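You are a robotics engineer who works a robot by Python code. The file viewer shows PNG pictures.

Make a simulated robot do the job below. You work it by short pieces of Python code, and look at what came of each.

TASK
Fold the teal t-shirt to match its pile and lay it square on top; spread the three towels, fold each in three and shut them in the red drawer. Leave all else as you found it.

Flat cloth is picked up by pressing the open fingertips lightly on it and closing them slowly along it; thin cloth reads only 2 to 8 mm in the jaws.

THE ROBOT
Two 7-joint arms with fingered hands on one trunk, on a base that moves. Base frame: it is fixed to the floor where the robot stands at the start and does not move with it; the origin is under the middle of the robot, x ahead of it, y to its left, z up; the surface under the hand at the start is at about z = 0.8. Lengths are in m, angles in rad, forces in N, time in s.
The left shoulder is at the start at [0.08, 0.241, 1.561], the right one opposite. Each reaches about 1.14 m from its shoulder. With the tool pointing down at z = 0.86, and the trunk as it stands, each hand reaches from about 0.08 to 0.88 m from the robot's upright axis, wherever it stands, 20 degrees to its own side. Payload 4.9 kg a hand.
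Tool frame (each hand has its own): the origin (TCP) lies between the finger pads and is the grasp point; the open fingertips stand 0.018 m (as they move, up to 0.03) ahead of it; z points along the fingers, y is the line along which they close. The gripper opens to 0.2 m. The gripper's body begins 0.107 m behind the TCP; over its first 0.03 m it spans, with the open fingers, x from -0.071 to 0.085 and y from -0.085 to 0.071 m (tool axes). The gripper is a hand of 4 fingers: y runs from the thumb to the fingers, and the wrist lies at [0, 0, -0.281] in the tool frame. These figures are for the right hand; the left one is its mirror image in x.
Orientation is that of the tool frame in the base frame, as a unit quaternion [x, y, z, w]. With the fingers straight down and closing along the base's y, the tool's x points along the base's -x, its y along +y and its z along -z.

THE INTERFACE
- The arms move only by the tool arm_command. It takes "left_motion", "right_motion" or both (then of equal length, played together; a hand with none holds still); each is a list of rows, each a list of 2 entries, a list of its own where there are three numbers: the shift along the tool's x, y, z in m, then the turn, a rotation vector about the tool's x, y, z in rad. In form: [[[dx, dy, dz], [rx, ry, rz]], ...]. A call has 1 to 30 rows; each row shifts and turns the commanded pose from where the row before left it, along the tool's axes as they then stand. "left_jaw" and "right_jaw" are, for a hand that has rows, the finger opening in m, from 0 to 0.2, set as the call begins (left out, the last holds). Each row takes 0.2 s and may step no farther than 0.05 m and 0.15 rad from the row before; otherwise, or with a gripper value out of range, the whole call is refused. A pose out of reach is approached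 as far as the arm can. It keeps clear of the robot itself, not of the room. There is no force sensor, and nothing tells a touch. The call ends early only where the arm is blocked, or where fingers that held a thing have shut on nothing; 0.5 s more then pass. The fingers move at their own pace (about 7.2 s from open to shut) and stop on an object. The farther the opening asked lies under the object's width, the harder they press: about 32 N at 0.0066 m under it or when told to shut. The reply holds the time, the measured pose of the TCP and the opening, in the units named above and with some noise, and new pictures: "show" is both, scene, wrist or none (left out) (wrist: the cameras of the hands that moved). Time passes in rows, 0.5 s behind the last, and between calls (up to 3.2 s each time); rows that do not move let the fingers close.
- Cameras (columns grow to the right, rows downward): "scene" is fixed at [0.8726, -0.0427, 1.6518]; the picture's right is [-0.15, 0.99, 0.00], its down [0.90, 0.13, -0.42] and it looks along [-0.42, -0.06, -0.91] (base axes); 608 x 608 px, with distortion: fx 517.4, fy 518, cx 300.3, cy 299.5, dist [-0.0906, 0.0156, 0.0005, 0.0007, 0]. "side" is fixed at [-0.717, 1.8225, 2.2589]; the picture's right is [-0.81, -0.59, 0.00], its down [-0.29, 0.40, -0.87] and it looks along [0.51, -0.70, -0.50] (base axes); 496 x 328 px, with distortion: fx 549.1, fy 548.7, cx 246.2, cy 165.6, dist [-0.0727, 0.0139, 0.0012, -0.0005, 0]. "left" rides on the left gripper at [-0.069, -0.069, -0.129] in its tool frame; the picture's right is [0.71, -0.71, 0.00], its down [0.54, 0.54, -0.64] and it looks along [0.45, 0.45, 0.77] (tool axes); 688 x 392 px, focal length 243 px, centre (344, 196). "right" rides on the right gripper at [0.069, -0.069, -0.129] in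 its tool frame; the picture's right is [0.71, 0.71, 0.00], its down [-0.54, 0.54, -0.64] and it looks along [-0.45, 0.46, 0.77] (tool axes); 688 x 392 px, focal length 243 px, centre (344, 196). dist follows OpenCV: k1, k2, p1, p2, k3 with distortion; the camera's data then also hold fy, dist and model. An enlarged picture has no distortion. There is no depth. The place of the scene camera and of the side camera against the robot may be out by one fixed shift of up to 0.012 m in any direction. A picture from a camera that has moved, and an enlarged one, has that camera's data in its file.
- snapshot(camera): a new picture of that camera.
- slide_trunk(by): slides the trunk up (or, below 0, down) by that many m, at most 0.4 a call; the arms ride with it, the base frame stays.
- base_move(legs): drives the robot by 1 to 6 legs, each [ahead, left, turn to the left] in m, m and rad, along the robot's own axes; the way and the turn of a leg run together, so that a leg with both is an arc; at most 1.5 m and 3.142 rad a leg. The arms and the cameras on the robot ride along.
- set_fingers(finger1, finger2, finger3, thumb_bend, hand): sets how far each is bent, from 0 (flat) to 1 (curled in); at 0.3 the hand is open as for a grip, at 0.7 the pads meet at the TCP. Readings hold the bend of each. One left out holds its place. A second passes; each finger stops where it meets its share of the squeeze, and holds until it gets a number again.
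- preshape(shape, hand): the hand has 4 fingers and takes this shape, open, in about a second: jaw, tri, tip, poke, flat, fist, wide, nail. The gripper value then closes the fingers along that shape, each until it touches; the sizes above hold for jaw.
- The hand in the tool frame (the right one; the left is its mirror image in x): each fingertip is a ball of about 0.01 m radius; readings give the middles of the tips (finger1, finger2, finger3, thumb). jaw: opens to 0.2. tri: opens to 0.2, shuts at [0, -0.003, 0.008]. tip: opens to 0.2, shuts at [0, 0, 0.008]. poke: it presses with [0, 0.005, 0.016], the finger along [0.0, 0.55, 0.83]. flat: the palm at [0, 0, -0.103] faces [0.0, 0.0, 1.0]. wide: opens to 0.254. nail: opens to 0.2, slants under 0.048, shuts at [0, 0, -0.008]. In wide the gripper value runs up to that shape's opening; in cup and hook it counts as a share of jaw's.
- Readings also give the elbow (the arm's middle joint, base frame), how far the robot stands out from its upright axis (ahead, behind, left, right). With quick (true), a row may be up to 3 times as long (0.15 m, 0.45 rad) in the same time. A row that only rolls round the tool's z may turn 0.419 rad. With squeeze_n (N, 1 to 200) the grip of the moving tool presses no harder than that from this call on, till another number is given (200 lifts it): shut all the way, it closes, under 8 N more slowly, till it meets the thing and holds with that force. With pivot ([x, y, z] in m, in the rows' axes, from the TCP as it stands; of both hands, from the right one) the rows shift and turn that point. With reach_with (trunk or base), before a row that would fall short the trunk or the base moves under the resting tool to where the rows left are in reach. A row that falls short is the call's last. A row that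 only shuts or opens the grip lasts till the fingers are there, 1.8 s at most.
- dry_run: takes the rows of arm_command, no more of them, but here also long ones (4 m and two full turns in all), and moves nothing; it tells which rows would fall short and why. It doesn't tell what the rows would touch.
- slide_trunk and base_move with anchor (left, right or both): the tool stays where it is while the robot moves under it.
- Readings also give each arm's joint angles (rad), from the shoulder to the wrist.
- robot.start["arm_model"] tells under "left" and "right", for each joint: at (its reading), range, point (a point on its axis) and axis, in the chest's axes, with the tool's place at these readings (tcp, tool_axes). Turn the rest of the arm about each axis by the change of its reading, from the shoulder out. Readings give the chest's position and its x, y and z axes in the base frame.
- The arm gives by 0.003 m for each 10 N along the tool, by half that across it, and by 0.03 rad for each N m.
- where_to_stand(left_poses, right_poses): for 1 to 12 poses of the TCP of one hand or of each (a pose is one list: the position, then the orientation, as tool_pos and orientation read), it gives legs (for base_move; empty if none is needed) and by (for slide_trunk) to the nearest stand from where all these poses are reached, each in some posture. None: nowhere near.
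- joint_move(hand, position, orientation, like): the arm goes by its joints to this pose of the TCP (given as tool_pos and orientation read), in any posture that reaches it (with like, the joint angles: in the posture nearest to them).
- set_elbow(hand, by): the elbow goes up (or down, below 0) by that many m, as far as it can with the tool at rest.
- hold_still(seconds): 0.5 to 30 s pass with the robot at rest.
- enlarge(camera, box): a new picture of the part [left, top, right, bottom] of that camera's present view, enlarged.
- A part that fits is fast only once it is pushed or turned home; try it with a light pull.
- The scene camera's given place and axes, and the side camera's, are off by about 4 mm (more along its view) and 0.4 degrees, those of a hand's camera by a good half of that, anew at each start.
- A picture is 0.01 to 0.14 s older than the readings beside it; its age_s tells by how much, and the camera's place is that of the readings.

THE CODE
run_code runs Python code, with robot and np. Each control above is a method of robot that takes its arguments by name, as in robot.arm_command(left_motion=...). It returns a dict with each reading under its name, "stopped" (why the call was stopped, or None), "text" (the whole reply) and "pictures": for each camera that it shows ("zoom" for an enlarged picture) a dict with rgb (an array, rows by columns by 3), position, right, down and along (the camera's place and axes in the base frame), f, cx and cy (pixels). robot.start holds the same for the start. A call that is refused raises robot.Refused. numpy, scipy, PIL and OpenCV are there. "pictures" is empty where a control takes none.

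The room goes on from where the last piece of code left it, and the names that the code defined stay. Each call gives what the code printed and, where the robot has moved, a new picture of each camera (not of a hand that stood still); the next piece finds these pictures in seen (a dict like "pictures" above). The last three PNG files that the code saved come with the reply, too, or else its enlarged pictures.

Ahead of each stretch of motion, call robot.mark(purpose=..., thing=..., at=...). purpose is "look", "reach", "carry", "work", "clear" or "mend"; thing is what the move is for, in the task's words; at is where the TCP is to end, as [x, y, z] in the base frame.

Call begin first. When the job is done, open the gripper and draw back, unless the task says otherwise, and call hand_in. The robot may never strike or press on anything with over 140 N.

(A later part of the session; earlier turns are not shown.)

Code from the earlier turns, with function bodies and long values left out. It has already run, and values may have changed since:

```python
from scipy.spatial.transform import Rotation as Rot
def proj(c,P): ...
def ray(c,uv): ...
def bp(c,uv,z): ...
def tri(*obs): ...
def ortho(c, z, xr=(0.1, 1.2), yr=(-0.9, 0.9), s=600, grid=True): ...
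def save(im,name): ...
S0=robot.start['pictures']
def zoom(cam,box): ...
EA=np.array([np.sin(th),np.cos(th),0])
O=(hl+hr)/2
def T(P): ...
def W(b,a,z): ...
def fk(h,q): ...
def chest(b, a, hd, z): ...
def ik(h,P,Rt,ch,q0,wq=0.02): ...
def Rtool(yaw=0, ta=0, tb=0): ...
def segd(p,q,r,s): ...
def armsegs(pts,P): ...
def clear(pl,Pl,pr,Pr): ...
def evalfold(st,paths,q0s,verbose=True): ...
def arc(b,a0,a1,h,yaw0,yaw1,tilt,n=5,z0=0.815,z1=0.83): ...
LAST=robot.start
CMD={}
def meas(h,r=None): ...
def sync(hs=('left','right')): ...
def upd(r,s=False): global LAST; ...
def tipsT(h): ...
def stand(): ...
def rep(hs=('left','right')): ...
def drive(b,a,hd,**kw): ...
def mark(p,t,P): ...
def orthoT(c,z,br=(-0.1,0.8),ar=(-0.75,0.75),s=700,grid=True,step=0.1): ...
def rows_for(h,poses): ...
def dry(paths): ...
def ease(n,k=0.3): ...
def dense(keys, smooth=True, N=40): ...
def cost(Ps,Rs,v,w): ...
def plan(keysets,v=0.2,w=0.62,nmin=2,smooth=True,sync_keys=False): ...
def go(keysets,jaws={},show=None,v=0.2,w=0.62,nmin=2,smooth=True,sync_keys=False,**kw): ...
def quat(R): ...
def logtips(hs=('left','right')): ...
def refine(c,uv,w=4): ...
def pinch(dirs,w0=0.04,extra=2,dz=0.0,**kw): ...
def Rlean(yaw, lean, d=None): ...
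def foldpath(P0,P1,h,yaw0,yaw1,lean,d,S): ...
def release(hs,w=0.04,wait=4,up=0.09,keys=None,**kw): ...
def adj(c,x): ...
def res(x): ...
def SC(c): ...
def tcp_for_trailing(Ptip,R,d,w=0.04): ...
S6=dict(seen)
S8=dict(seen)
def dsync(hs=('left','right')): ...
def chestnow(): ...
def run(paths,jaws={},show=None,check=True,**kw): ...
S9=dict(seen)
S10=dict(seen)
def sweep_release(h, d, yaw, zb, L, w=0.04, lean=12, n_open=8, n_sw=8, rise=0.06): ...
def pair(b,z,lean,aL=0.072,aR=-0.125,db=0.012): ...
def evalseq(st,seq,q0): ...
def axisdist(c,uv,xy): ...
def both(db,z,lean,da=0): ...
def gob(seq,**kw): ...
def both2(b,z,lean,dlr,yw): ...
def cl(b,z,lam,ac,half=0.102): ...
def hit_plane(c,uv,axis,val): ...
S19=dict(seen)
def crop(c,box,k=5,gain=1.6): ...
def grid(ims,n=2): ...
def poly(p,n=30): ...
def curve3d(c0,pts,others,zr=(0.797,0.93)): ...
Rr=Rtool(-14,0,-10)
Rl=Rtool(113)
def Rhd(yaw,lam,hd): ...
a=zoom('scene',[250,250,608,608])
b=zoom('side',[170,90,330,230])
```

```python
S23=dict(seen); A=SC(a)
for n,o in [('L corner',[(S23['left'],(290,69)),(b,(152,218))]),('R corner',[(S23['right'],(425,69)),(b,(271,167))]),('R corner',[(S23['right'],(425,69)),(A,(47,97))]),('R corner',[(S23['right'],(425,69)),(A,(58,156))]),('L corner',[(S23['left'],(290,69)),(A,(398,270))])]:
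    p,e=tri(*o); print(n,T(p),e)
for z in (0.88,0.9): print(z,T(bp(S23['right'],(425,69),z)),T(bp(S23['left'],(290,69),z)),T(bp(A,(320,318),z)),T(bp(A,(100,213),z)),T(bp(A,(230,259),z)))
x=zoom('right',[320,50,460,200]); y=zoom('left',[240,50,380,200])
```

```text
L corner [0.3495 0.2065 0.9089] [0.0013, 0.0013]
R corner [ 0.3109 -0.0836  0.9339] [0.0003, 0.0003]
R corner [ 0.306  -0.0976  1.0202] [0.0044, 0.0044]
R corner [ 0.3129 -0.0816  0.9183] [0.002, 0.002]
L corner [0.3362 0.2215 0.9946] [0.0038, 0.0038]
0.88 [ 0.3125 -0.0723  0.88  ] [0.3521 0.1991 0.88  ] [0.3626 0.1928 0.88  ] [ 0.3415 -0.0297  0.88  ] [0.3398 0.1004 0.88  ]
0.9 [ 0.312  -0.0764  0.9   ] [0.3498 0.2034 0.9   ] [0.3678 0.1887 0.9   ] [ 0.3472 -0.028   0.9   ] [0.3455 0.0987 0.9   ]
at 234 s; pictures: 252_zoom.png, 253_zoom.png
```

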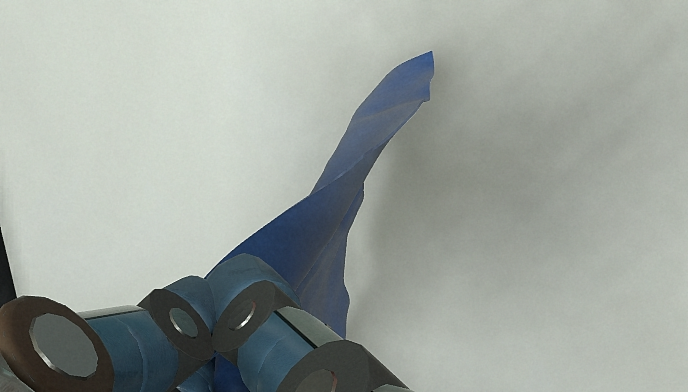

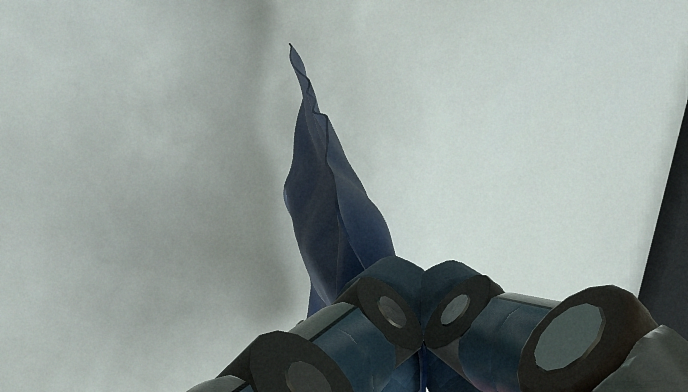

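```python
q0={h:np.array(LAST[h+'_joint angles']) for h in('left','right')}
for st in [(-0.41,0.066,0,1.40),(-0.44,0.066,0,1.37)]:
    print(st); evalseq(st,[cl(0.04,1.13,25,0.066,0.131),cl(0.07,1.07,20,0.066,0.131),cl(0.2,0.93,5,0.066,0.131),cl(0.34,0.83,-12,0.066,0.131),cl(0.38,0.86,0,0.066,0.131)],q0)
```

```text
(-0.41, 0.066, 0, 1.4)
0 clr 0.215 l e0.030 q[ 0.75  1.24 -1.46  2.56  1.1  -2.   -0.71] el[0.01 0.56 1.26] r e0.030 q[ 0.76  1.4  -1.53  2.56  1.16 -1.83 -0.63] el[ 0.02 -0.45  1.33]
1 clr 0.262 l e0.000 q[ 0.88  1.19 -1.64  2.55  0.94 -1.86 -0.81] el[-0.03  0.6   1.23] r e0.000 q[ 0.86  1.34 -1.7   2.55  0.99 -1.72 -0.71] el[-0.02 -0.48  1.3 ]
2 clr 0.262 l e0.000 q[ 0.8   1.1  -1.68  1.95  1.02 -1.62 -1.2 ] el[-0.02  0.56  1.19] r e0.000 q[ 0.77  1.22 -1.76  1.95  1.1  -1.5  -1.14] el[-0.   -0.44  1.24]
3 clr 0.262 l e0.000 q[ 0.37  1.1  -1.5   1.    1.26 -1.55 -1.71] el[0.06 0.41 1.2 ] r e0.000 q[ 0.37  1.15 -1.6   1.    1.36 -1.49 -1.7 ] el[ 0.06 -0.28  1.22]
4 clr 0.262 l e0.000 q[ 0.44  1.12 -1.52  1.16  1.14 -1.45 -1.62] el[0.05 0.44 1.21] r e0.000 q[ 0.44  1.18 -1.61  1.16  1.23 -1.38 -1.6 ] el[ 0.06 -0.31  1.23]
(-0.44, 0.066, 0, 1.37)
0 clr 0.242 l e0.015 q[ 0.76  1.26 -1.37  2.56  1.14 -2.   -0.76] el[-0.02  0.57  1.24] r e0.015 q[ 0.78  1.33 -1.41  2.56  1.16 -1.92 -0.72] el[-0.02 -0.45  1.27]
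1 clr 0.262 l e0.000 q[ 0.85  1.2  -1.52  2.49  1.01 -1.88 -0.87] el[-0.05  0.59  1.21] r e0.000 q[ 0.85  1.27 -1.56  2.49  1.04 -1.82 -0.82] el[-0.05 -0.47  1.24]
2 clr 0.262 l e0.000 q[ 0.75  1.12 -1.59  1.89  1.06 -1.66 -1.25] el[-0.04  0.55  1.17] r e0.000 q[ 0.75  1.17 -1.63  1.89  1.1  -1.61 -1.22] el[-0.03 -0.42  1.19]
3 clr 0.262 l e0.000 q[ 0.31  1.14 -1.44  0.89  1.27 -1.58 -1.77] el[0.04 0.39 1.19] r e0.000 q[ 0.31  1.16 -1.48  0.89  1.31 -1.56 -1.77] el[ 0.04 -0.26  1.2 ]
4 clr 0.262 l e0.000 q[ 0.39  1.16 -1.45  1.06  1.15 -1.48 -1.68] el[0.04 0.42 1.2 ] r e0.000 q[ 0.39  1.18 -1.49  1.06  1.2  -1.45 -1.67] el[ 0.04 -0.29  1.21]
at 234 s; pictures: none, as the robot has not moved
```

```python
mark('work','blue towel',W(0.31,0.2,0.83))
gob([cl(0.035,1.175,24,0.066,0.132)],v=0.2)
upd(robot.slide_trunk(by=-0.07)); dsync()
gob([cl(0.075,1.075,20,0.066,0.133),cl(0.20,0.945,5,0.066,0.134),cl(0.315,0.832,-10,0.066,0.135)],v=0.14,sync_keys=True); rep()
c=robot.snapshot(camera='scene')['pictures']['scene']
save(orthoT(SC(c),0.803,(-0.1,0.5),(-0.25,0.4),1300,step=0.05),'o1.png')
```

```text
t 242.4 stand [-0.499  0.071 -0.076  1.372]
left T [0.3149 0.1969 0.8325] err(b,a,z) [-0.0001 -0.0041  0.0005] rot err 0.005 w 0.0 bend [0.67, 0.67, 0.67, 0.7] q [0.246, 1.232, -1.578, 0.777, 1.424, -1.475, -1.815] el [-0.    0.37  1.22]
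right T [ 0.3156 -0.0673  0.8318] err(b,a,z) [ 0.0006  0.0017 -0.0002] rot err 0.010 w 0.0 bend [0.65, 0.66, 0.65, 0.7] q [0.278, 1.229, -1.58, 0.805, 1.417, -1.466, -1.813] el [-0.   -0.25  1.22]
at 242 s; pictures: scene, right, left, side, o1.png
```

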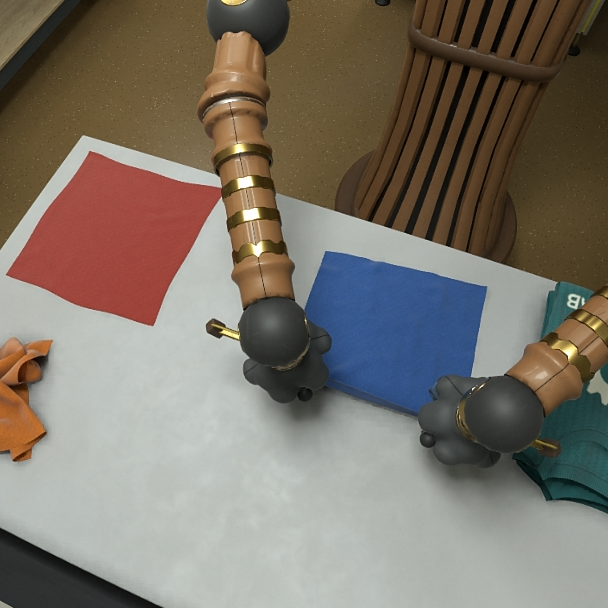

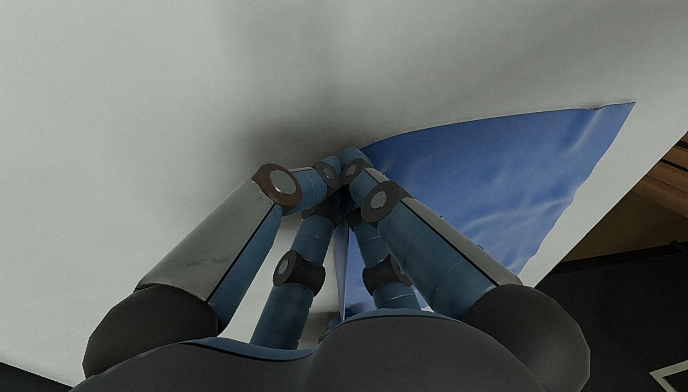

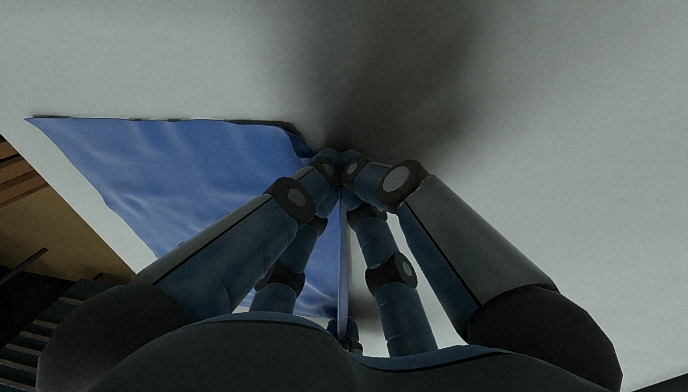

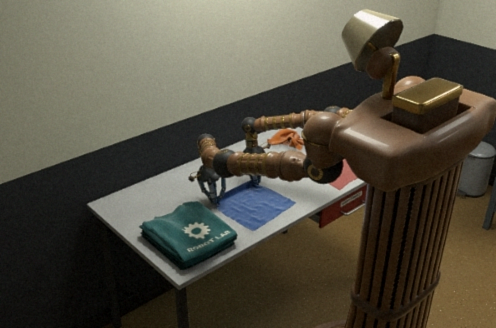

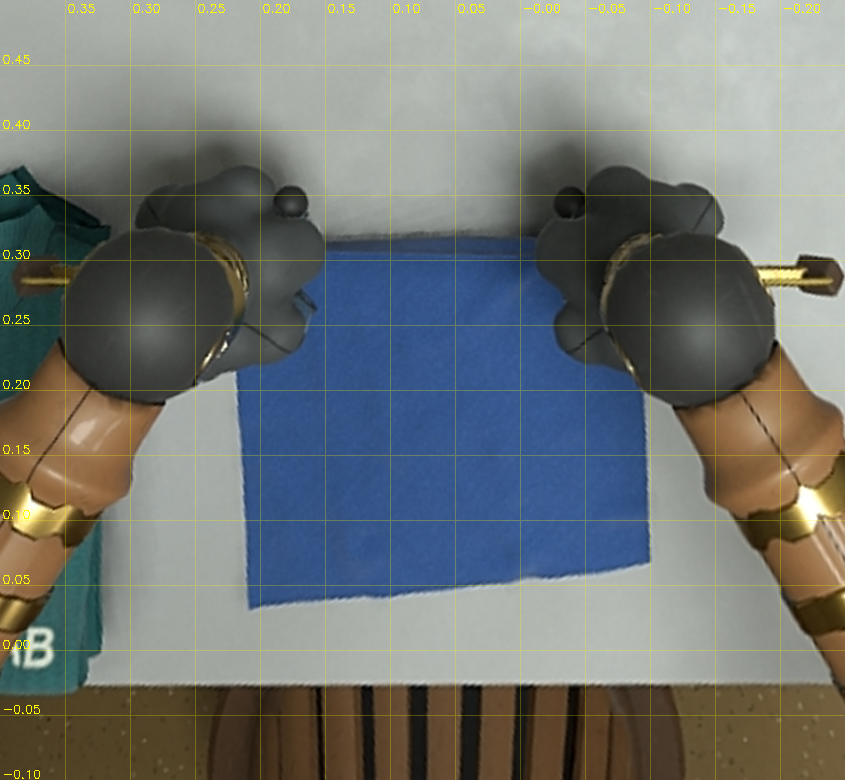

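```python
mark('clear','blue towel',W(0.40,0.2,0.93))
p1=plan({h:[cl(0.330,0.8275,6,0.065,0.131)[h]] for h in('left','right')},nmin=7)
c0=dict(CMD)
for h in CMD: CMD[h]=p1[h][-1]
p2=plan({h:[cl(0.36,0.827,10,0.065,0.133)[h],cl(0.395,0.828,12,0.065,0.135)[h],cl(0.40,0.94,8,0.055,0.135)[h]] for h in('left','right')},v=0.1)
CMD.update(c0)
run({h:p1[h]+p2[h] for h in p1},{'left':0.04,'right':0.04}); rep()
c=robot.snapshot(camera='scene')['pictures']['scene']
O1=zoom('scene',[0,320,150,480]); O2=zoom('side',[262,120,312,155]); save(orthoT(SC(c),0.803,(-0.1,0.5),(-0.25,0.4),1300,step=0.05),'o1.png'); save(O1['rgb'],'z1.png'); save(O2['rgb'],'z2.png')
```

```text
t 247.2 stand [-0.499  0.071 -0.076  1.373]
left T [0.3994 0.1914 0.9385] err(b,a,z) [-0.0006  0.0014 -0.0015] rot err 0.005 w 0.0405 bend [0.62, 0.62, 0.62, 0.62] q [0.328, 1.349, -1.555, 0.988, 1.281, -1.351, -1.67] el [0.01 0.41 1.27]
right T [ 0.3995 -0.0809  0.9393] err(b,a,z) [-0.0005 -0.0009 -0.0007] rot err 0.003 w 0.0407 bend [0.62, 0.62, 0.62, 0.62] q [0.38, 1.346, -1.553, 1.016, 1.279, -1.353, -1.695] el [ 0.   -0.29  1.27]
at 247 s; pictures: scene, right, left, side, o1.png, z1.png, z2.png
```

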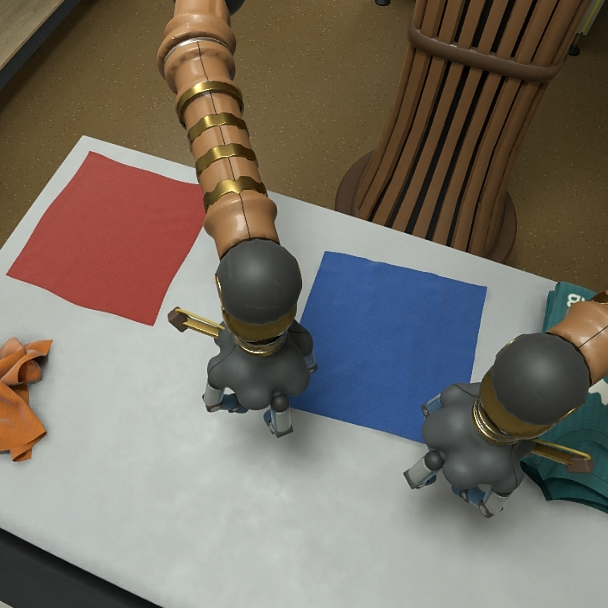

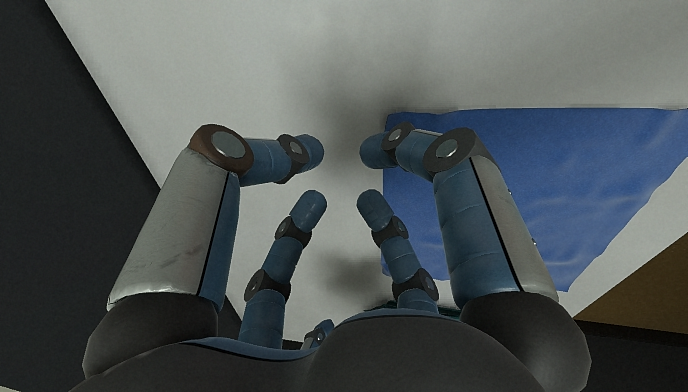

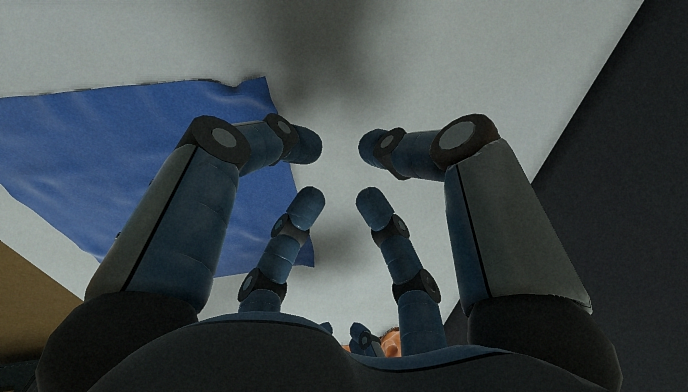

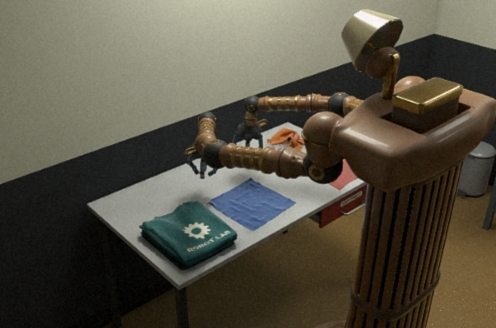

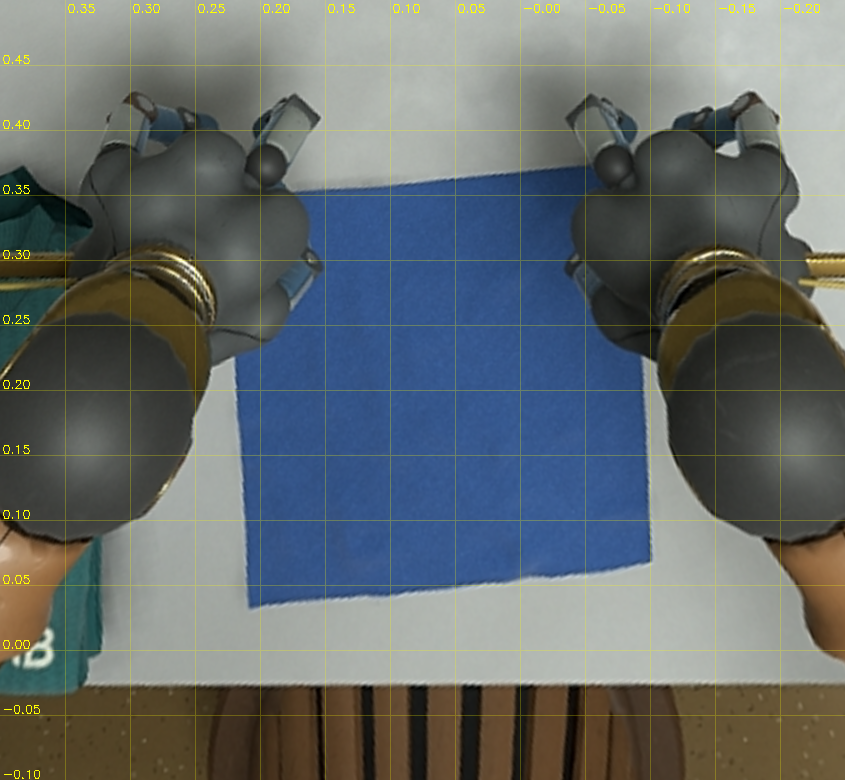

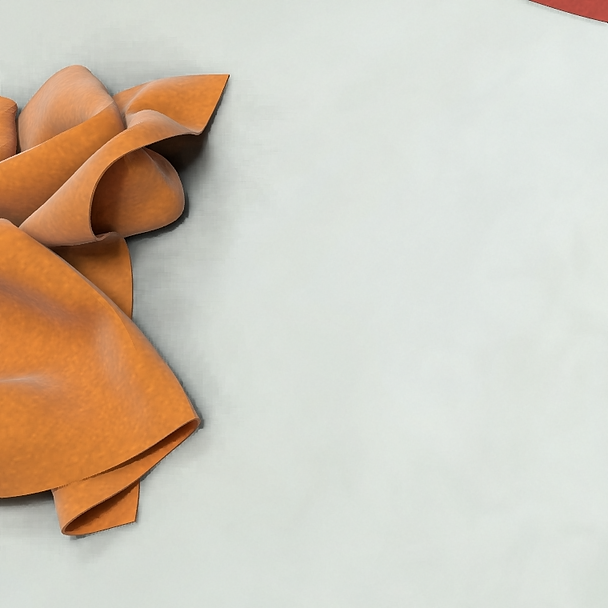

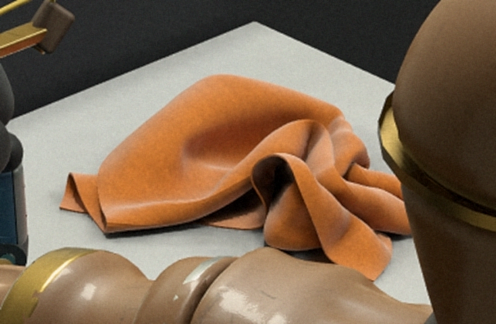

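```python
S24=dict(seen)
def around(c,P,r=0.15,k=None,gain=1.2):
    uv=proj(c,P); d=np.linalg.norm(P-c['position']); h=int(r*c['f']/d*1.2); H,Wd=c['rgb'].shape[:2]
    box=(max(0,int(uv[0])-h),max(0,int(uv[1])-h),min(Wd,int(uv[0])+h),min(H,int(uv[1])+h))
    return crop(c,box,k or max(1,int(520/(2*h))),gain)
Po=W(0.53,-0.53,0.83)
save(grid([around(c,Po) for c in [S8['left'],S9['left'],S10['left'],S6['right'],S0['right'],S19['left']][:5]]+[around(S24['scene'],Po)],3),'g1.png')
A=SC(O1)
pts_=[(136,522),(139,485),(132,310),(128,245),(112,233),(95,238),(92,200),(110,162),(150,140),(200,133),(229,75)]
print([T(bp(A,p,0.805))[:2].round(3).tolist() for p in pts_])
```

```text
[[0.61, -0.417], [0.596, -0.425], [0.531, -0.472], [0.506, -0.491], [0.503, -0.502], [0.508, -0.508], [0.493, -0.52], [0.474, -0.522], [0.458, -0.511], [0.447, -0.491], [0.416, -0.494]]
at 247 s; pictures: g1.png
```

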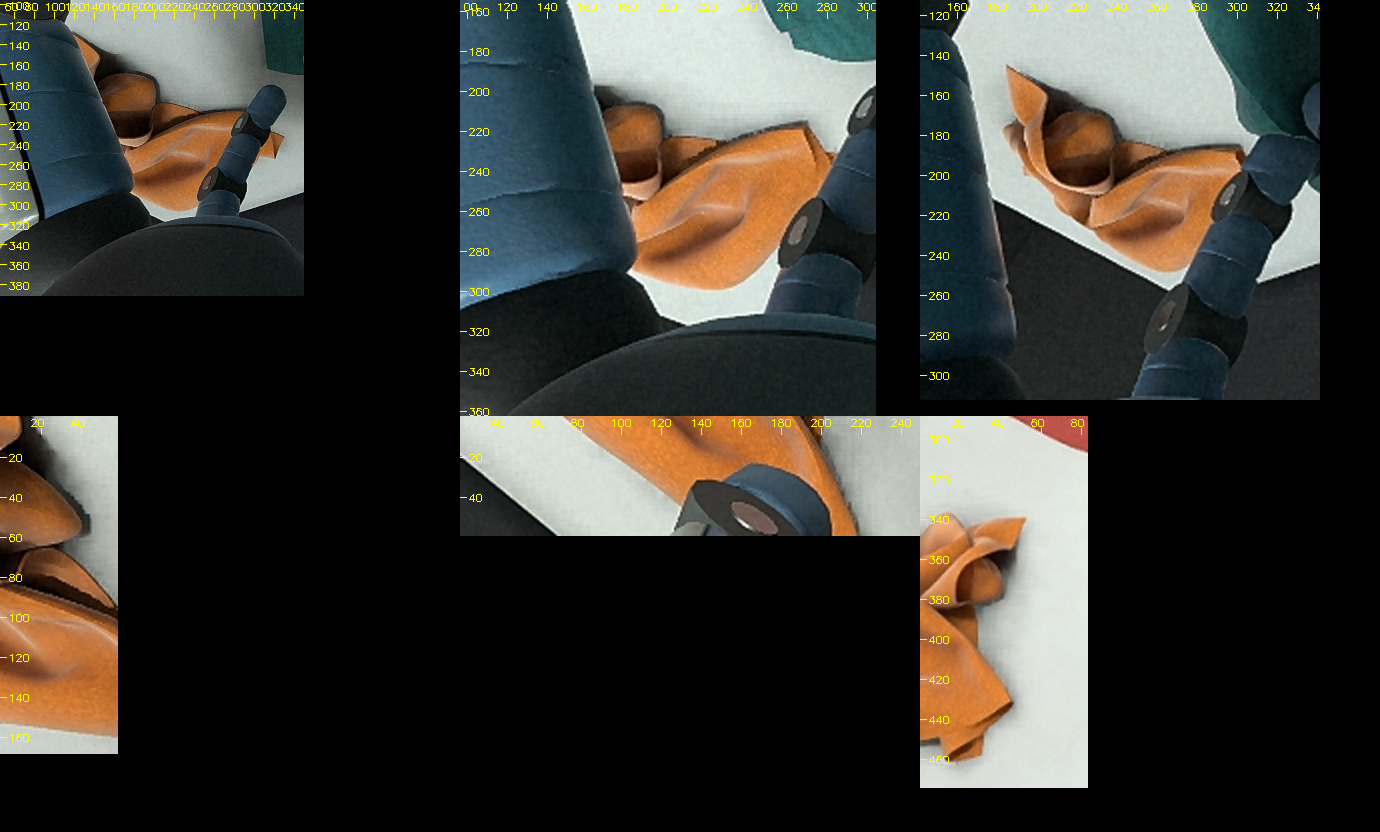

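```python
for n,o in [('D1',[(A,(229,75)),(S10['left'],(185,145))]),('D1s',[(A,(229,75)),(O2,(375,281))]),('D1 edge',[(A,(200,133)),(S10['left'],(204,159))]),('D2',[(A,(136,522)),(S8['left'],(330,232))]),('D2s',[(A,(136,522)),(O2,(60,207))]),
  ('fold tip',[(A,(64,533)),(S8['left'],(321,254))]),('fold tip s',[(A,(64,533)),(O2,(70,173))]),('hood tip',[(A,(198,420)),(S9['left'],(270,216))]),('hood tip s',[(A,(200,425)),(O2,(107,236))]),('arch',[(A,(100,175)),(O2,(270,155))])]:
    p,e=tri(*o); print(n,T(p),e)
save(orthoT(A,0.808,(0.36,0.68),(-0.6,-0.35),2500,step=0.02),'o1.png')
print([T(bp(c,uv,0.801)) for c,uv in [(S24['right'],(387,114)),(S24['left'],(265,77)),(S24['left'],(314,267)),(S24['right'],(385,275))]])
```

```text
D1 [ 0.4117 -0.4977  0.8003] [0.0039, 0.0039]
D1s [ 0.4164 -0.4933  0.8088] [0.0015, 0.0015]
D1 edge [ 0.4418 -0.4917  0.8058] [0.0051, 0.0051]
D2 [ 0.61   -0.4254  0.7943] [0.0023, 0.0023]
D2s [ 0.6087 -0.4145  0.8122] [0.0012, 0.0012]
fold tip [ 0.6239 -0.4455  0.8078] [0.0031, 0.0031]
fold tip s [ 0.6226 -0.4353  0.823 ] [0.0018, 0.0018]
hood tip [ 0.5619 -0.4235  0.7941] [0.0014, 0.0014]
hood tip s [ 0.5637 -0.412   0.8107] [0.0008, 0.0008]
arch [ 0.4886 -0.4764  0.874 ] [0.0012, 0.0012]
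[array([ 0.3712, -0.0772,  0.801 ]), array([0.3401, 0.2253, 0.801 ]), array([ 0.3633, -0.0992,  0.801 ]), array([0.3403, 0.2313, 0.801 ])]
at 247 s; pictures: o1.png
```

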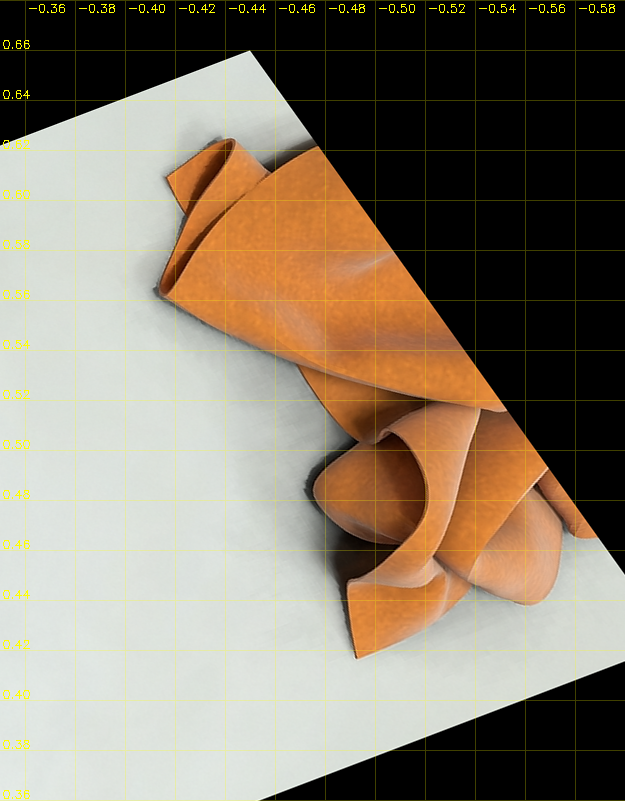

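```python
def plane(c,u,v):
    n=np.cross(ray(c,u),ray(c,v)); n/=np.linalg.norm(n); return n,n@c['position']
n1,d1=plane(S23['left'],(608,2),(489,218)); n2,d2=plane(S0['side'],(2,184),(180,125))
n3,d3=plane(S23['right'],(82,2),(199,219))
for a_ in (0.3,-0.4):
    for (n,d) in((n1,d1),(n3,d3)):
        print(T(np.linalg.solve(np.array([n,n2,EA]),[d,d2,O@EA+a_])))
q0={h:np.array(LAST[h+'_joint angles']) for h in('left','right')}
q0['left'][6]=-0.3
st=(-0.25,-0.24,-22,1.35)
evalseq(st,[{'left':(W(0.612,-0.435,0.819),Rtool(214)),'right':(W(0.33,-0.56,0.95),Rtool(-30))},{'left':(W(0.62,-0.34,0.88),Rtool(200)),'right':(W(0.442,-0.511,0.82),Rtool(-30))},{'left':(W(0.6,-0.3,1.15),Rtool(230,0,15)),'right':(W(0.5,-0.55,1.15),Rtool(30,0,15))}],q0)
```

```text
[0.8683 0.3    0.9676]
[0.8584 0.3    0.9731]
[ 1.1193 -0.4     0.81  ]
[ 1.2507 -0.4     0.7365]
0 clr 0.286 l e0.000 q[ 0.22  1.23 -1.53  0.69  1.32 -1.34 -0.11] el[ 0.32 -0.16  1.2 ] r e0.000 q[ 0.59  1.22 -1.53  1.76  1.24 -1.67 -0.28] el[ 0.01 -0.82  1.2 ]
1 clr 0.247 l e0.000 q[ 0.5   1.29 -1.57  1.04  1.33 -1.43 -0.29] el[ 0.35 -0.04  1.23] r e0.000 q[ 0.27  1.14 -1.55  1.22  1.17 -1.45 -0.45] el[ 0.08 -0.71  1.17]
2 clr 0.268 l e0.000 q[ 0.73  1.53 -1.38  1.57  1.28 -1.67  0.48] el[0.35 0.07 1.34] r e0.000 q[ 0.37  1.53 -1.36  1.45  1.34 -1.57 -1.43] el[ 0.09 -0.77  1.34]
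at 247 s; pictures: none, as the robot has not moved
```

```python
mark('reach','orange towel',W(0.612,-0.435,0.82))
for h in('left','right'): upd(robot.preshape(shape='tip',hand=h))
drive(-0.25,-0.24,-22); dsync(); rep()
go({'left':[(W(0.612,-0.40,0.96),Rtool(160,0,4)),(W(0.612,-0.433,0.94),Rtool(214))],'right':[(W(0.42,-0.70,0.97),Rtool(0)),(W(0.33,-0.60,0.985),Rtool(-30))]},jaws={'left':0.04,'right':0.06},nmin=26)
upd(robot.slide_trunk(by=-0.035)); dsync(); rep()
B4=zoom('left',[200,30,490,280]); B5=zoom('right',[200,30,490,280])
```

```text
STOPPED: stopped in leg 1: the robot was blocked (the scanner: something stands in an arm's way); the commanded pose is now the measured one
t 257.6 stand [ -0.261  -0.227 -21.046   1.373]
left T [ 0.6239 -0.4357  0.9389] err(b,a,z) [-0.0002 -0.0004 -0.0004] rot err 0.000 w 0.1991 bend [0.0, 0.3, 0.0, 0.29] q [0.328, 1.349, -1.555, 0.99, 1.281, -1.353, -1.667] el [ 0.34 -0.09  1.27]
right T [ 0.5273 -0.6897  0.9388] err(b,a,z) [-0.0004  0.0001 -0.0002] rot err 0.000 w 0.1992 bend [0.0, 0.3, 0.0, 0.3] q [0.379, 1.346, -1.553, 1.012, 1.279, -1.353, -1.696] el [ 0.08 -0.75  1.27]
t 265.0 stand [ -0.261  -0.227 -21.046   1.338]
left T [ 0.6007 -0.44    0.9089] err(b,a,z) [-0.0121 -0.0076  0.0038] rot err 0.000 w 0.0406 bend [0.0, 0.62, 0.0, 0.62] q [0.262, 1.309, -1.45, 0.92, 1.211, -1.489, 0.091] el [ 0.33 -0.12  1.23]
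right T [ 0.3285 -0.5994  0.9508] err(b,a,z) [-0.0011 -0.0001  0.001 ] rot err 0.000 w 0.0599 bend [0.0, 0.58, 0.0, 0.58] q [0.67, 1.278, -1.534, 1.74, 1.286, -1.655, -0.356] el [-0.02 -0.83  1.21]
at 265 s; pictures: scene, right, left, side, 276_zoom.png, 277_zoom.png
```

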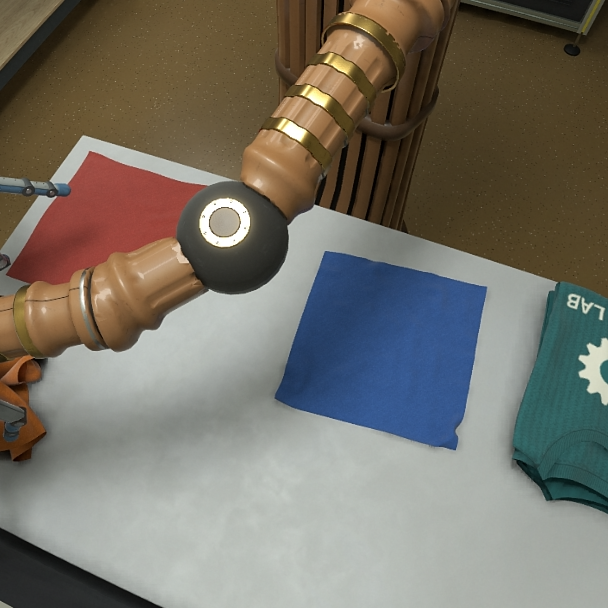

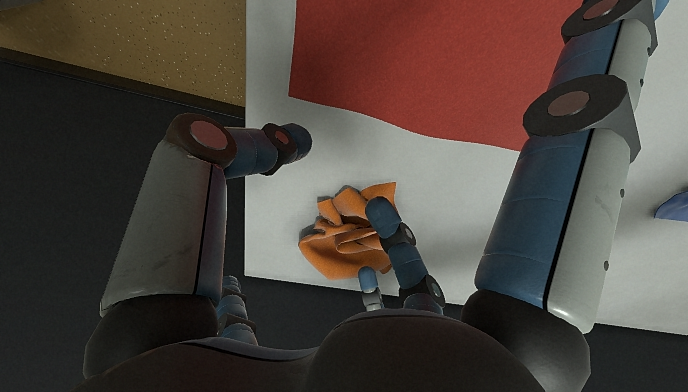

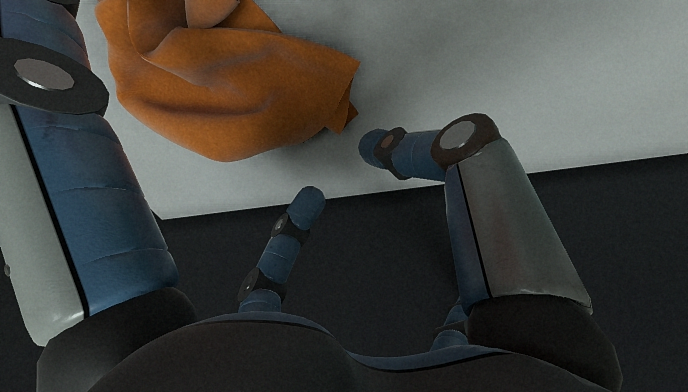

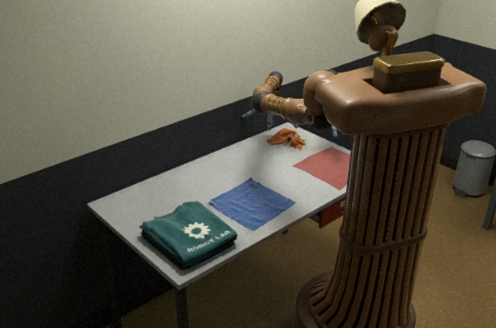

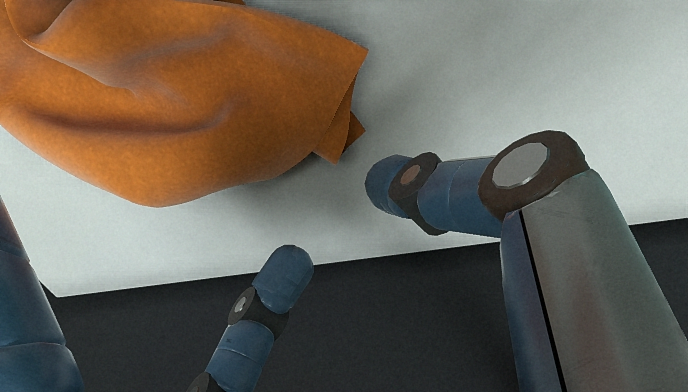

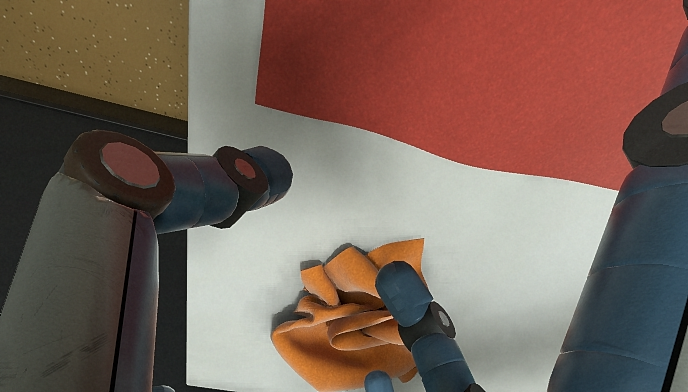

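```python
print(tipsT('left')); print(LAST['text'][-500:])
S25=dict(seen)
mark('mend','orange towel',W(0.575,-0.44,0.91))
go({'left':[(W(0.575,-0.44,0.91),Rtool(214))]},nmin=3); rep(('left',)); print(tipsT('left'))
print('floor-wall line',[T(bp(S25['right'],uv,0)) for uv in [(5,57),(130,85),(240,108)]],[T(bp(S25['right'],uv,0)) for uv in [(5,70),(130,97),(240,120)]])
```

```text
[[ 0.4824 -0.5276  0.9093]
 [ 0.6195 -0.4636  0.9016]
 [ 0.7223 -0.3463  0.9449]
 [ 0.5836 -0.4158  0.9003]]
 0.58]
right_fingertips: [[0.1445, -0.0004, -0.0129], [0.0005, 0.0393, 0.0074], [-0.1463, 0.0, -0.0132], [-0.0002, -0.0409, 0.0079]]
right_joint angles: [0.67, 1.278, -1.534, 1.74, 1.286, -1.655, -0.356]
right_elbow: [0.125, -0.768, 1.21]
trunk travel left (down, up): [-0.356, 0.484]
robot x, y, heading: [0.0132, -0.1296, -0.581]
stands out: [0.98, 0.3, 0.4, 0.56]
chest position: [0.0149, -0.1328, 1.3377]
chest axes: [[0.8368, -0.5476, -0.0009], [0.5476, 0.8368, 0.0025], [-0.0006, -0.0026, 1.0]]
t 266.7 stand [ -0.261  -0.227 -21.046   1.338]
left T [ 0.5752 -0.4384  0.9131] err(b,a,z) [0.0002 0.0016 0.0031] rot err 0.089 w 0.0406 bend [0.0, 0.62, 0.0, 0.62] q [0.284, 1.29, -1.384, 0.93, 1.307, -1.56, -0.037] el [ 0.33 -0.11  1.22]
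[[ 0.4511 -0.5142  0.936 ]
 [ 0.5906 -0.464   0.9046]
 [ 0.7003 -0.3621  0.9154]
 [ 0.5592 -0.4131  0.9057]]
floor-wall line [array([ 0.7628, -1.8524,  0.    ]), array([ 0.7526, -1.4112,  0.    ]), array([ 0.7347, -0.9676,  0.    ])] [array([ 0.8181, -1.8806,  0.    ]), array([ 0.8069, -1.4254,  0.    ]), array([ 0.7919, -0.9681,  0.    ])]
at 267 s; pictures: scene, left, side
```

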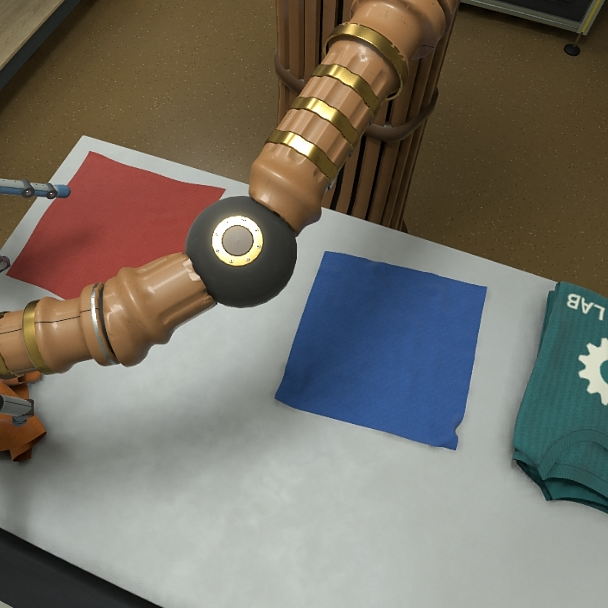

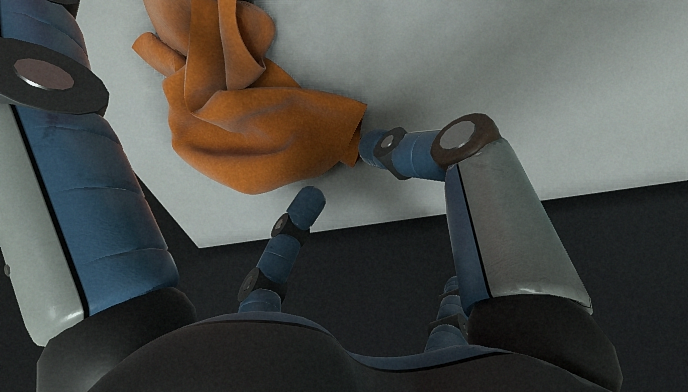

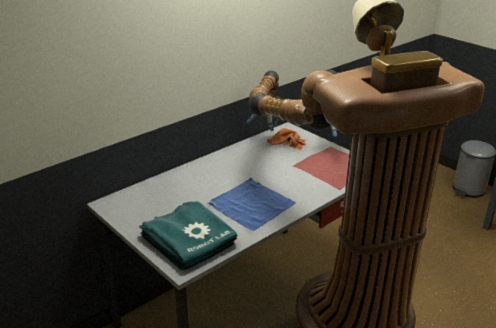

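```python
dsync(); rep()
Lc=seen['left']
for n,o in [('D2',[(A,(136,522)),(B4,(366,130)),(S8['left'],(330,232))]),('fold tip',[(A,(64,533)),(B4,(335,164)),(S8['left'],(321,254))]),('hood tip',[(A,(198,420)),(B4,(368,50)),(Lc,(367,105))]),('D1',[(A,(229,75)),(B5,(424,238)),(S10['left'],(185,145))])]:
    p,e=tri(*o); print(n,T(p),e)
def wallcheck(paths,lim=0.716):
    # worst b of finger, palm and camera points along the path
    worst=-1
    for h,p in paths.items():
        sx=1 if h=='right' else -1; tip=LAST[h+'_shape']=='tip'; r=max(LAST[h+'_width'],0.04)/2+0.01; kn=max(0.075,r+0.02)
        pts=[(0,r,0.008),(0,-r,0.008),(0,kn,-0.035),(0,-kn,-0.035),(sx*0.075,-0.075,-0.129),(0.08,0,-0.12),(-0.08,0,-0.12),(0,0.08,-0.12),(0,-0.08,-0.12)]
        pts+=[(0.148,0,-0.012),(-0.148,0,-0.012)] if tip else [(r,0,0.008),(-r,0,0.008),(kn,0,-0.035),(-kn,0,-0.035)]
        for P,R in p:
            worst=max(worst,max(T(P+R@np.array(x))[0]+0.012 for x in pts),T(P+R@np.array([0,0,-0.281]))[0]+0.06)
    if worst>lim: raise RuntimeError('wall %.3f'%worst)
    return worst
_run2=run
def run(paths,jaws={},show=None,check=True,**kw):
    wallcheck({h:p[len(p)//4:] for h,p in paths.items()}); return _run2(paths,jaws,show,check,**kw)
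save(np.hstack([orthoT(Lc,0.812,(0.5,0.68),(-0.52,-0.36),3000,step=0.02),orthoT(B4,0.812,(0.5,0.68),(-0.52,-0.36),3000,step=0.02)]),'o1.png')
```

```text
t 266.7 stand [ -0.261  -0.227 -21.046   1.338]
left T [ 0.5752 -0.4384  0.9131] err(b,a,z) [ 0.     -0.0002  0.0001] rot err 0.000 w 0.0406 bend [0.0, 0.62, 0.0, 0.62] q [0.284, 1.29, -1.384, 0.93, 1.307, -1.56, -0.037] el [ 0.33 -0.11  1.22]
right T [ 0.3306 -0.599   0.9497] err(b,a,z) [ 0.001   0.0003 -0.0001] rot err 0.000 w 0.0599 bend [0.0, 0.58, 0.0, 0.58] q [0.675, 1.278, -1.534, 1.752, 1.286, -1.656, -0.351] el [-0.02 -0.83  1.21]
D2 [ 0.6081 -0.423   0.7968] [0.0024, 0.002, 0.003]
fold tip [ 0.6229 -0.445   0.8078] [0.003, 0.0017, 0.0034]
hood tip [ 0.5604 -0.4169  0.8013] [0.0024, 0.0018, 0.0007]
D1 [ 0.4128 -0.4985  0.8006] [0.0031, 0.0025, 0.0048]
at 267 s; pictures: scene, side, o1.png
```

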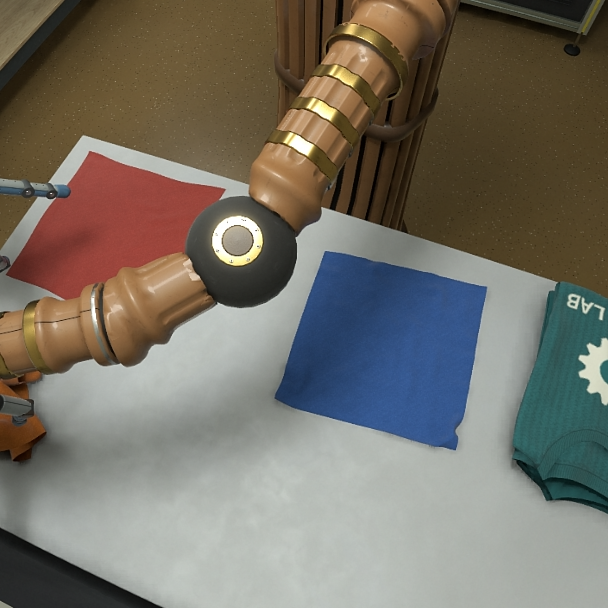

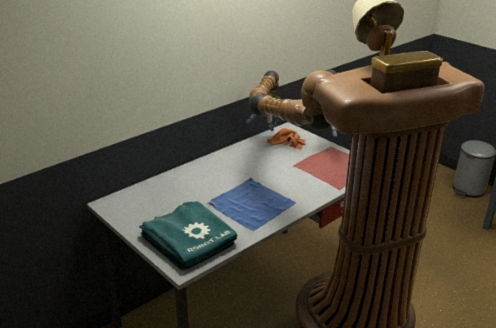

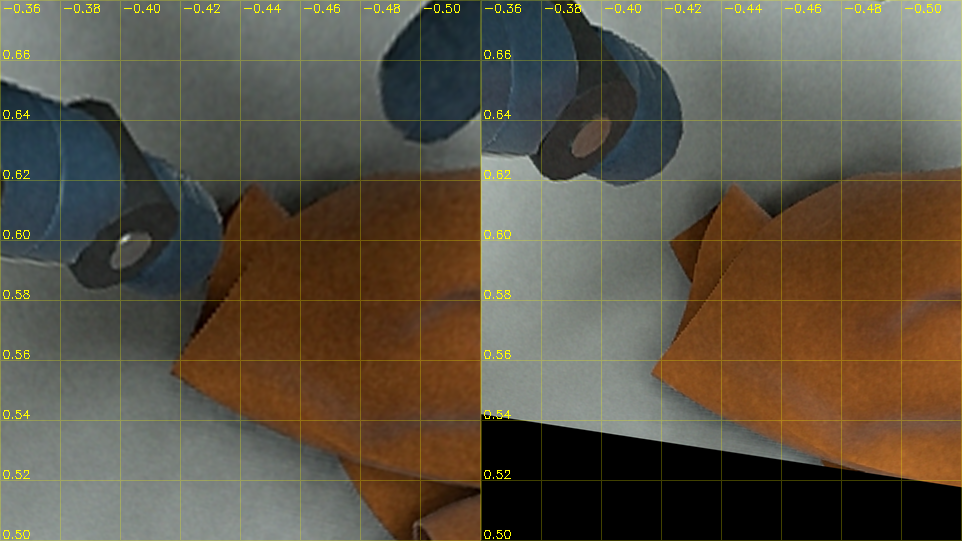

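```python
mark('reach','orange towel',W(0.44,-0.513,0.82))
go({'left':[(W(0.52,-0.33,0.97),Rtool(190)),(W(0.42,-0.14,1.0),Rtool(150))],'right':[(W(0.36,-0.57,0.94),Rtool(-30)),(W(0.425,-0.505,0.895),Rtool(-30))]},v=0.16); rep()
B5=zoom('right',[230,60,460,260])
```

```text
t 270.9 stand [ -0.261  -0.227 -21.046   1.337]
left T [ 0.4204 -0.1399  1.0006] err(b,a,z) [0.0004 0.0001 0.0006] rot err 0.003 w 0.0406 bend [0.0, 0.62, 0.0, 0.62] q [1.121, 1.346, -1.536, 2.026, 1.381, -1.698, -0.84] el [0.25 0.24 1.24]
right T [ 0.4244 -0.5052  0.8953] err(b,a,z) [-0.0006 -0.0002  0.0003] rot err 0.004 w 0.0599 bend [0.0, 0.58, 0.0, 0.58] q [0.367, 1.243, -1.524, 1.417, 1.237, -1.564, -0.367] el [ 0.07 -0.73  1.2 ]
at 271 s; pictures: scene, right, left, side, 286_zoom.png
```

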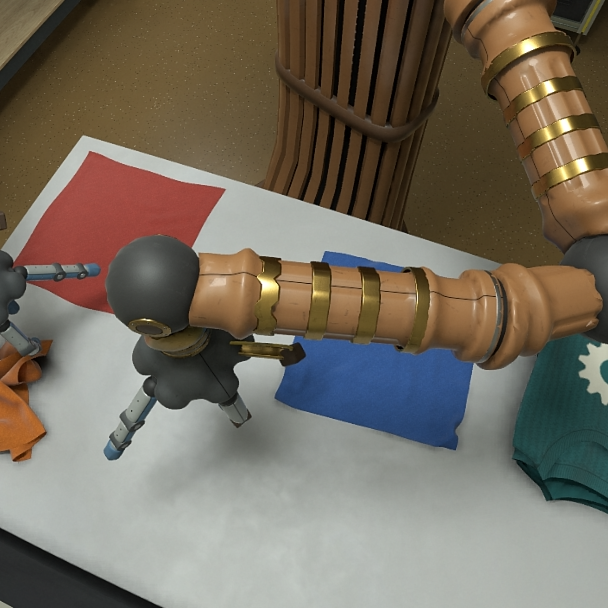

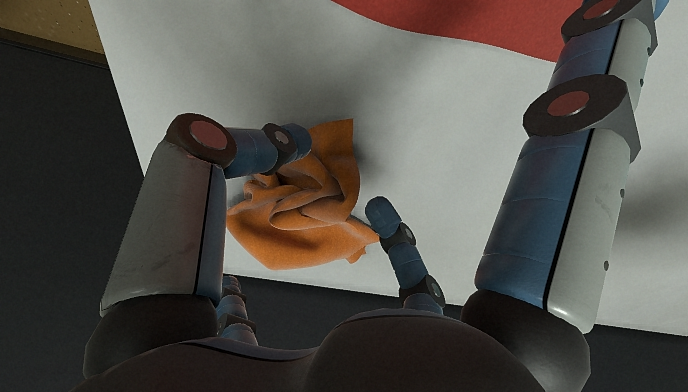

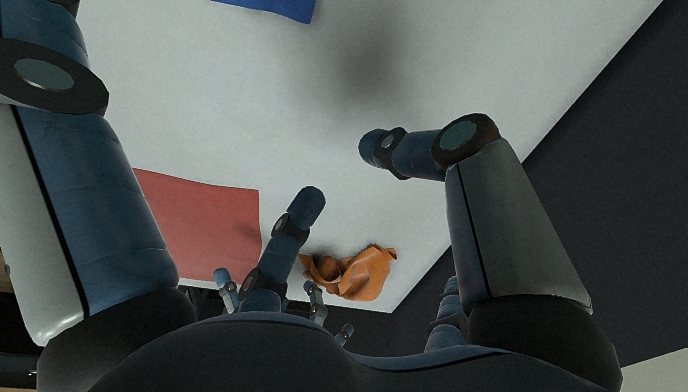

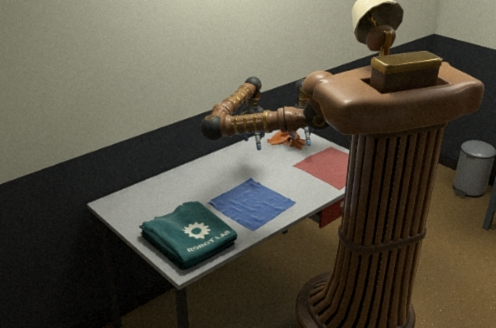

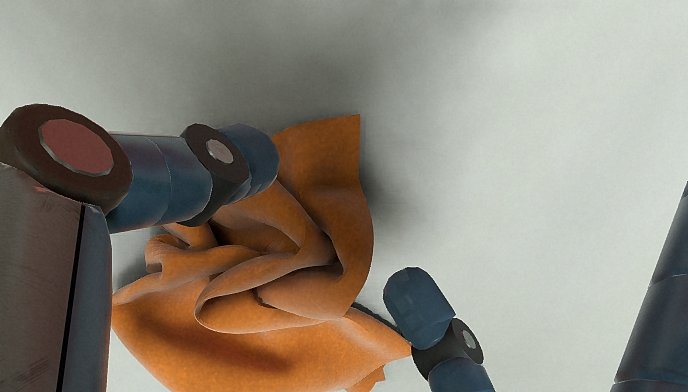

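```python
S26=dict(seen)
for n,o in [('D1',[(B5,(359,114)),(S10['left'],(185,145))]),('D1',[(B5,(359,114)),(A,(229,75))]),('A bend',[(B5,(359,180)),(S10['left'],(204,159))]),('A bend',[(B5,(359,180)),(A,(200,133))]),('B pt',[(B5,(277,135)),(A,(150,84))])]:
    p,e=tri(*o); print(n,T(p),e)
print(T(bp(B5,(359,114),0.802)),T(bp(B5,(277,135),0.805)))
x=zoom('left',[285,225,385,305])
save(np.hstack([orthoT(B5,0.806,(0.38,0.52),(-0.58,-0.44),3500,step=0.02),orthoT(A,0.806,(0.38,0.52),(-0.58,-0.44),3500,step=0.02)]),'o1.png'); save(x['rgb'],'z1.png')
```

```text
D1 [ 0.4112 -0.4985  0.8025] [0.0036, 0.0036]
D1 [ 0.4158 -0.4985  0.7986] [0.0006, 0.0006]
A bend [ 0.4403 -0.4902  0.811 ] [0.0039, 0.0039]
A bend [ 0.447  -0.4901  0.8062] [0.0001, 0.0001]
B pt [ 0.4348 -0.5336  0.7989] [0.0028, 0.0028]
[ 0.4151 -0.4993  0.802 ] [ 0.4342 -0.5353  0.805 ]
at 271 s; pictures: o1.png, z1.png
```

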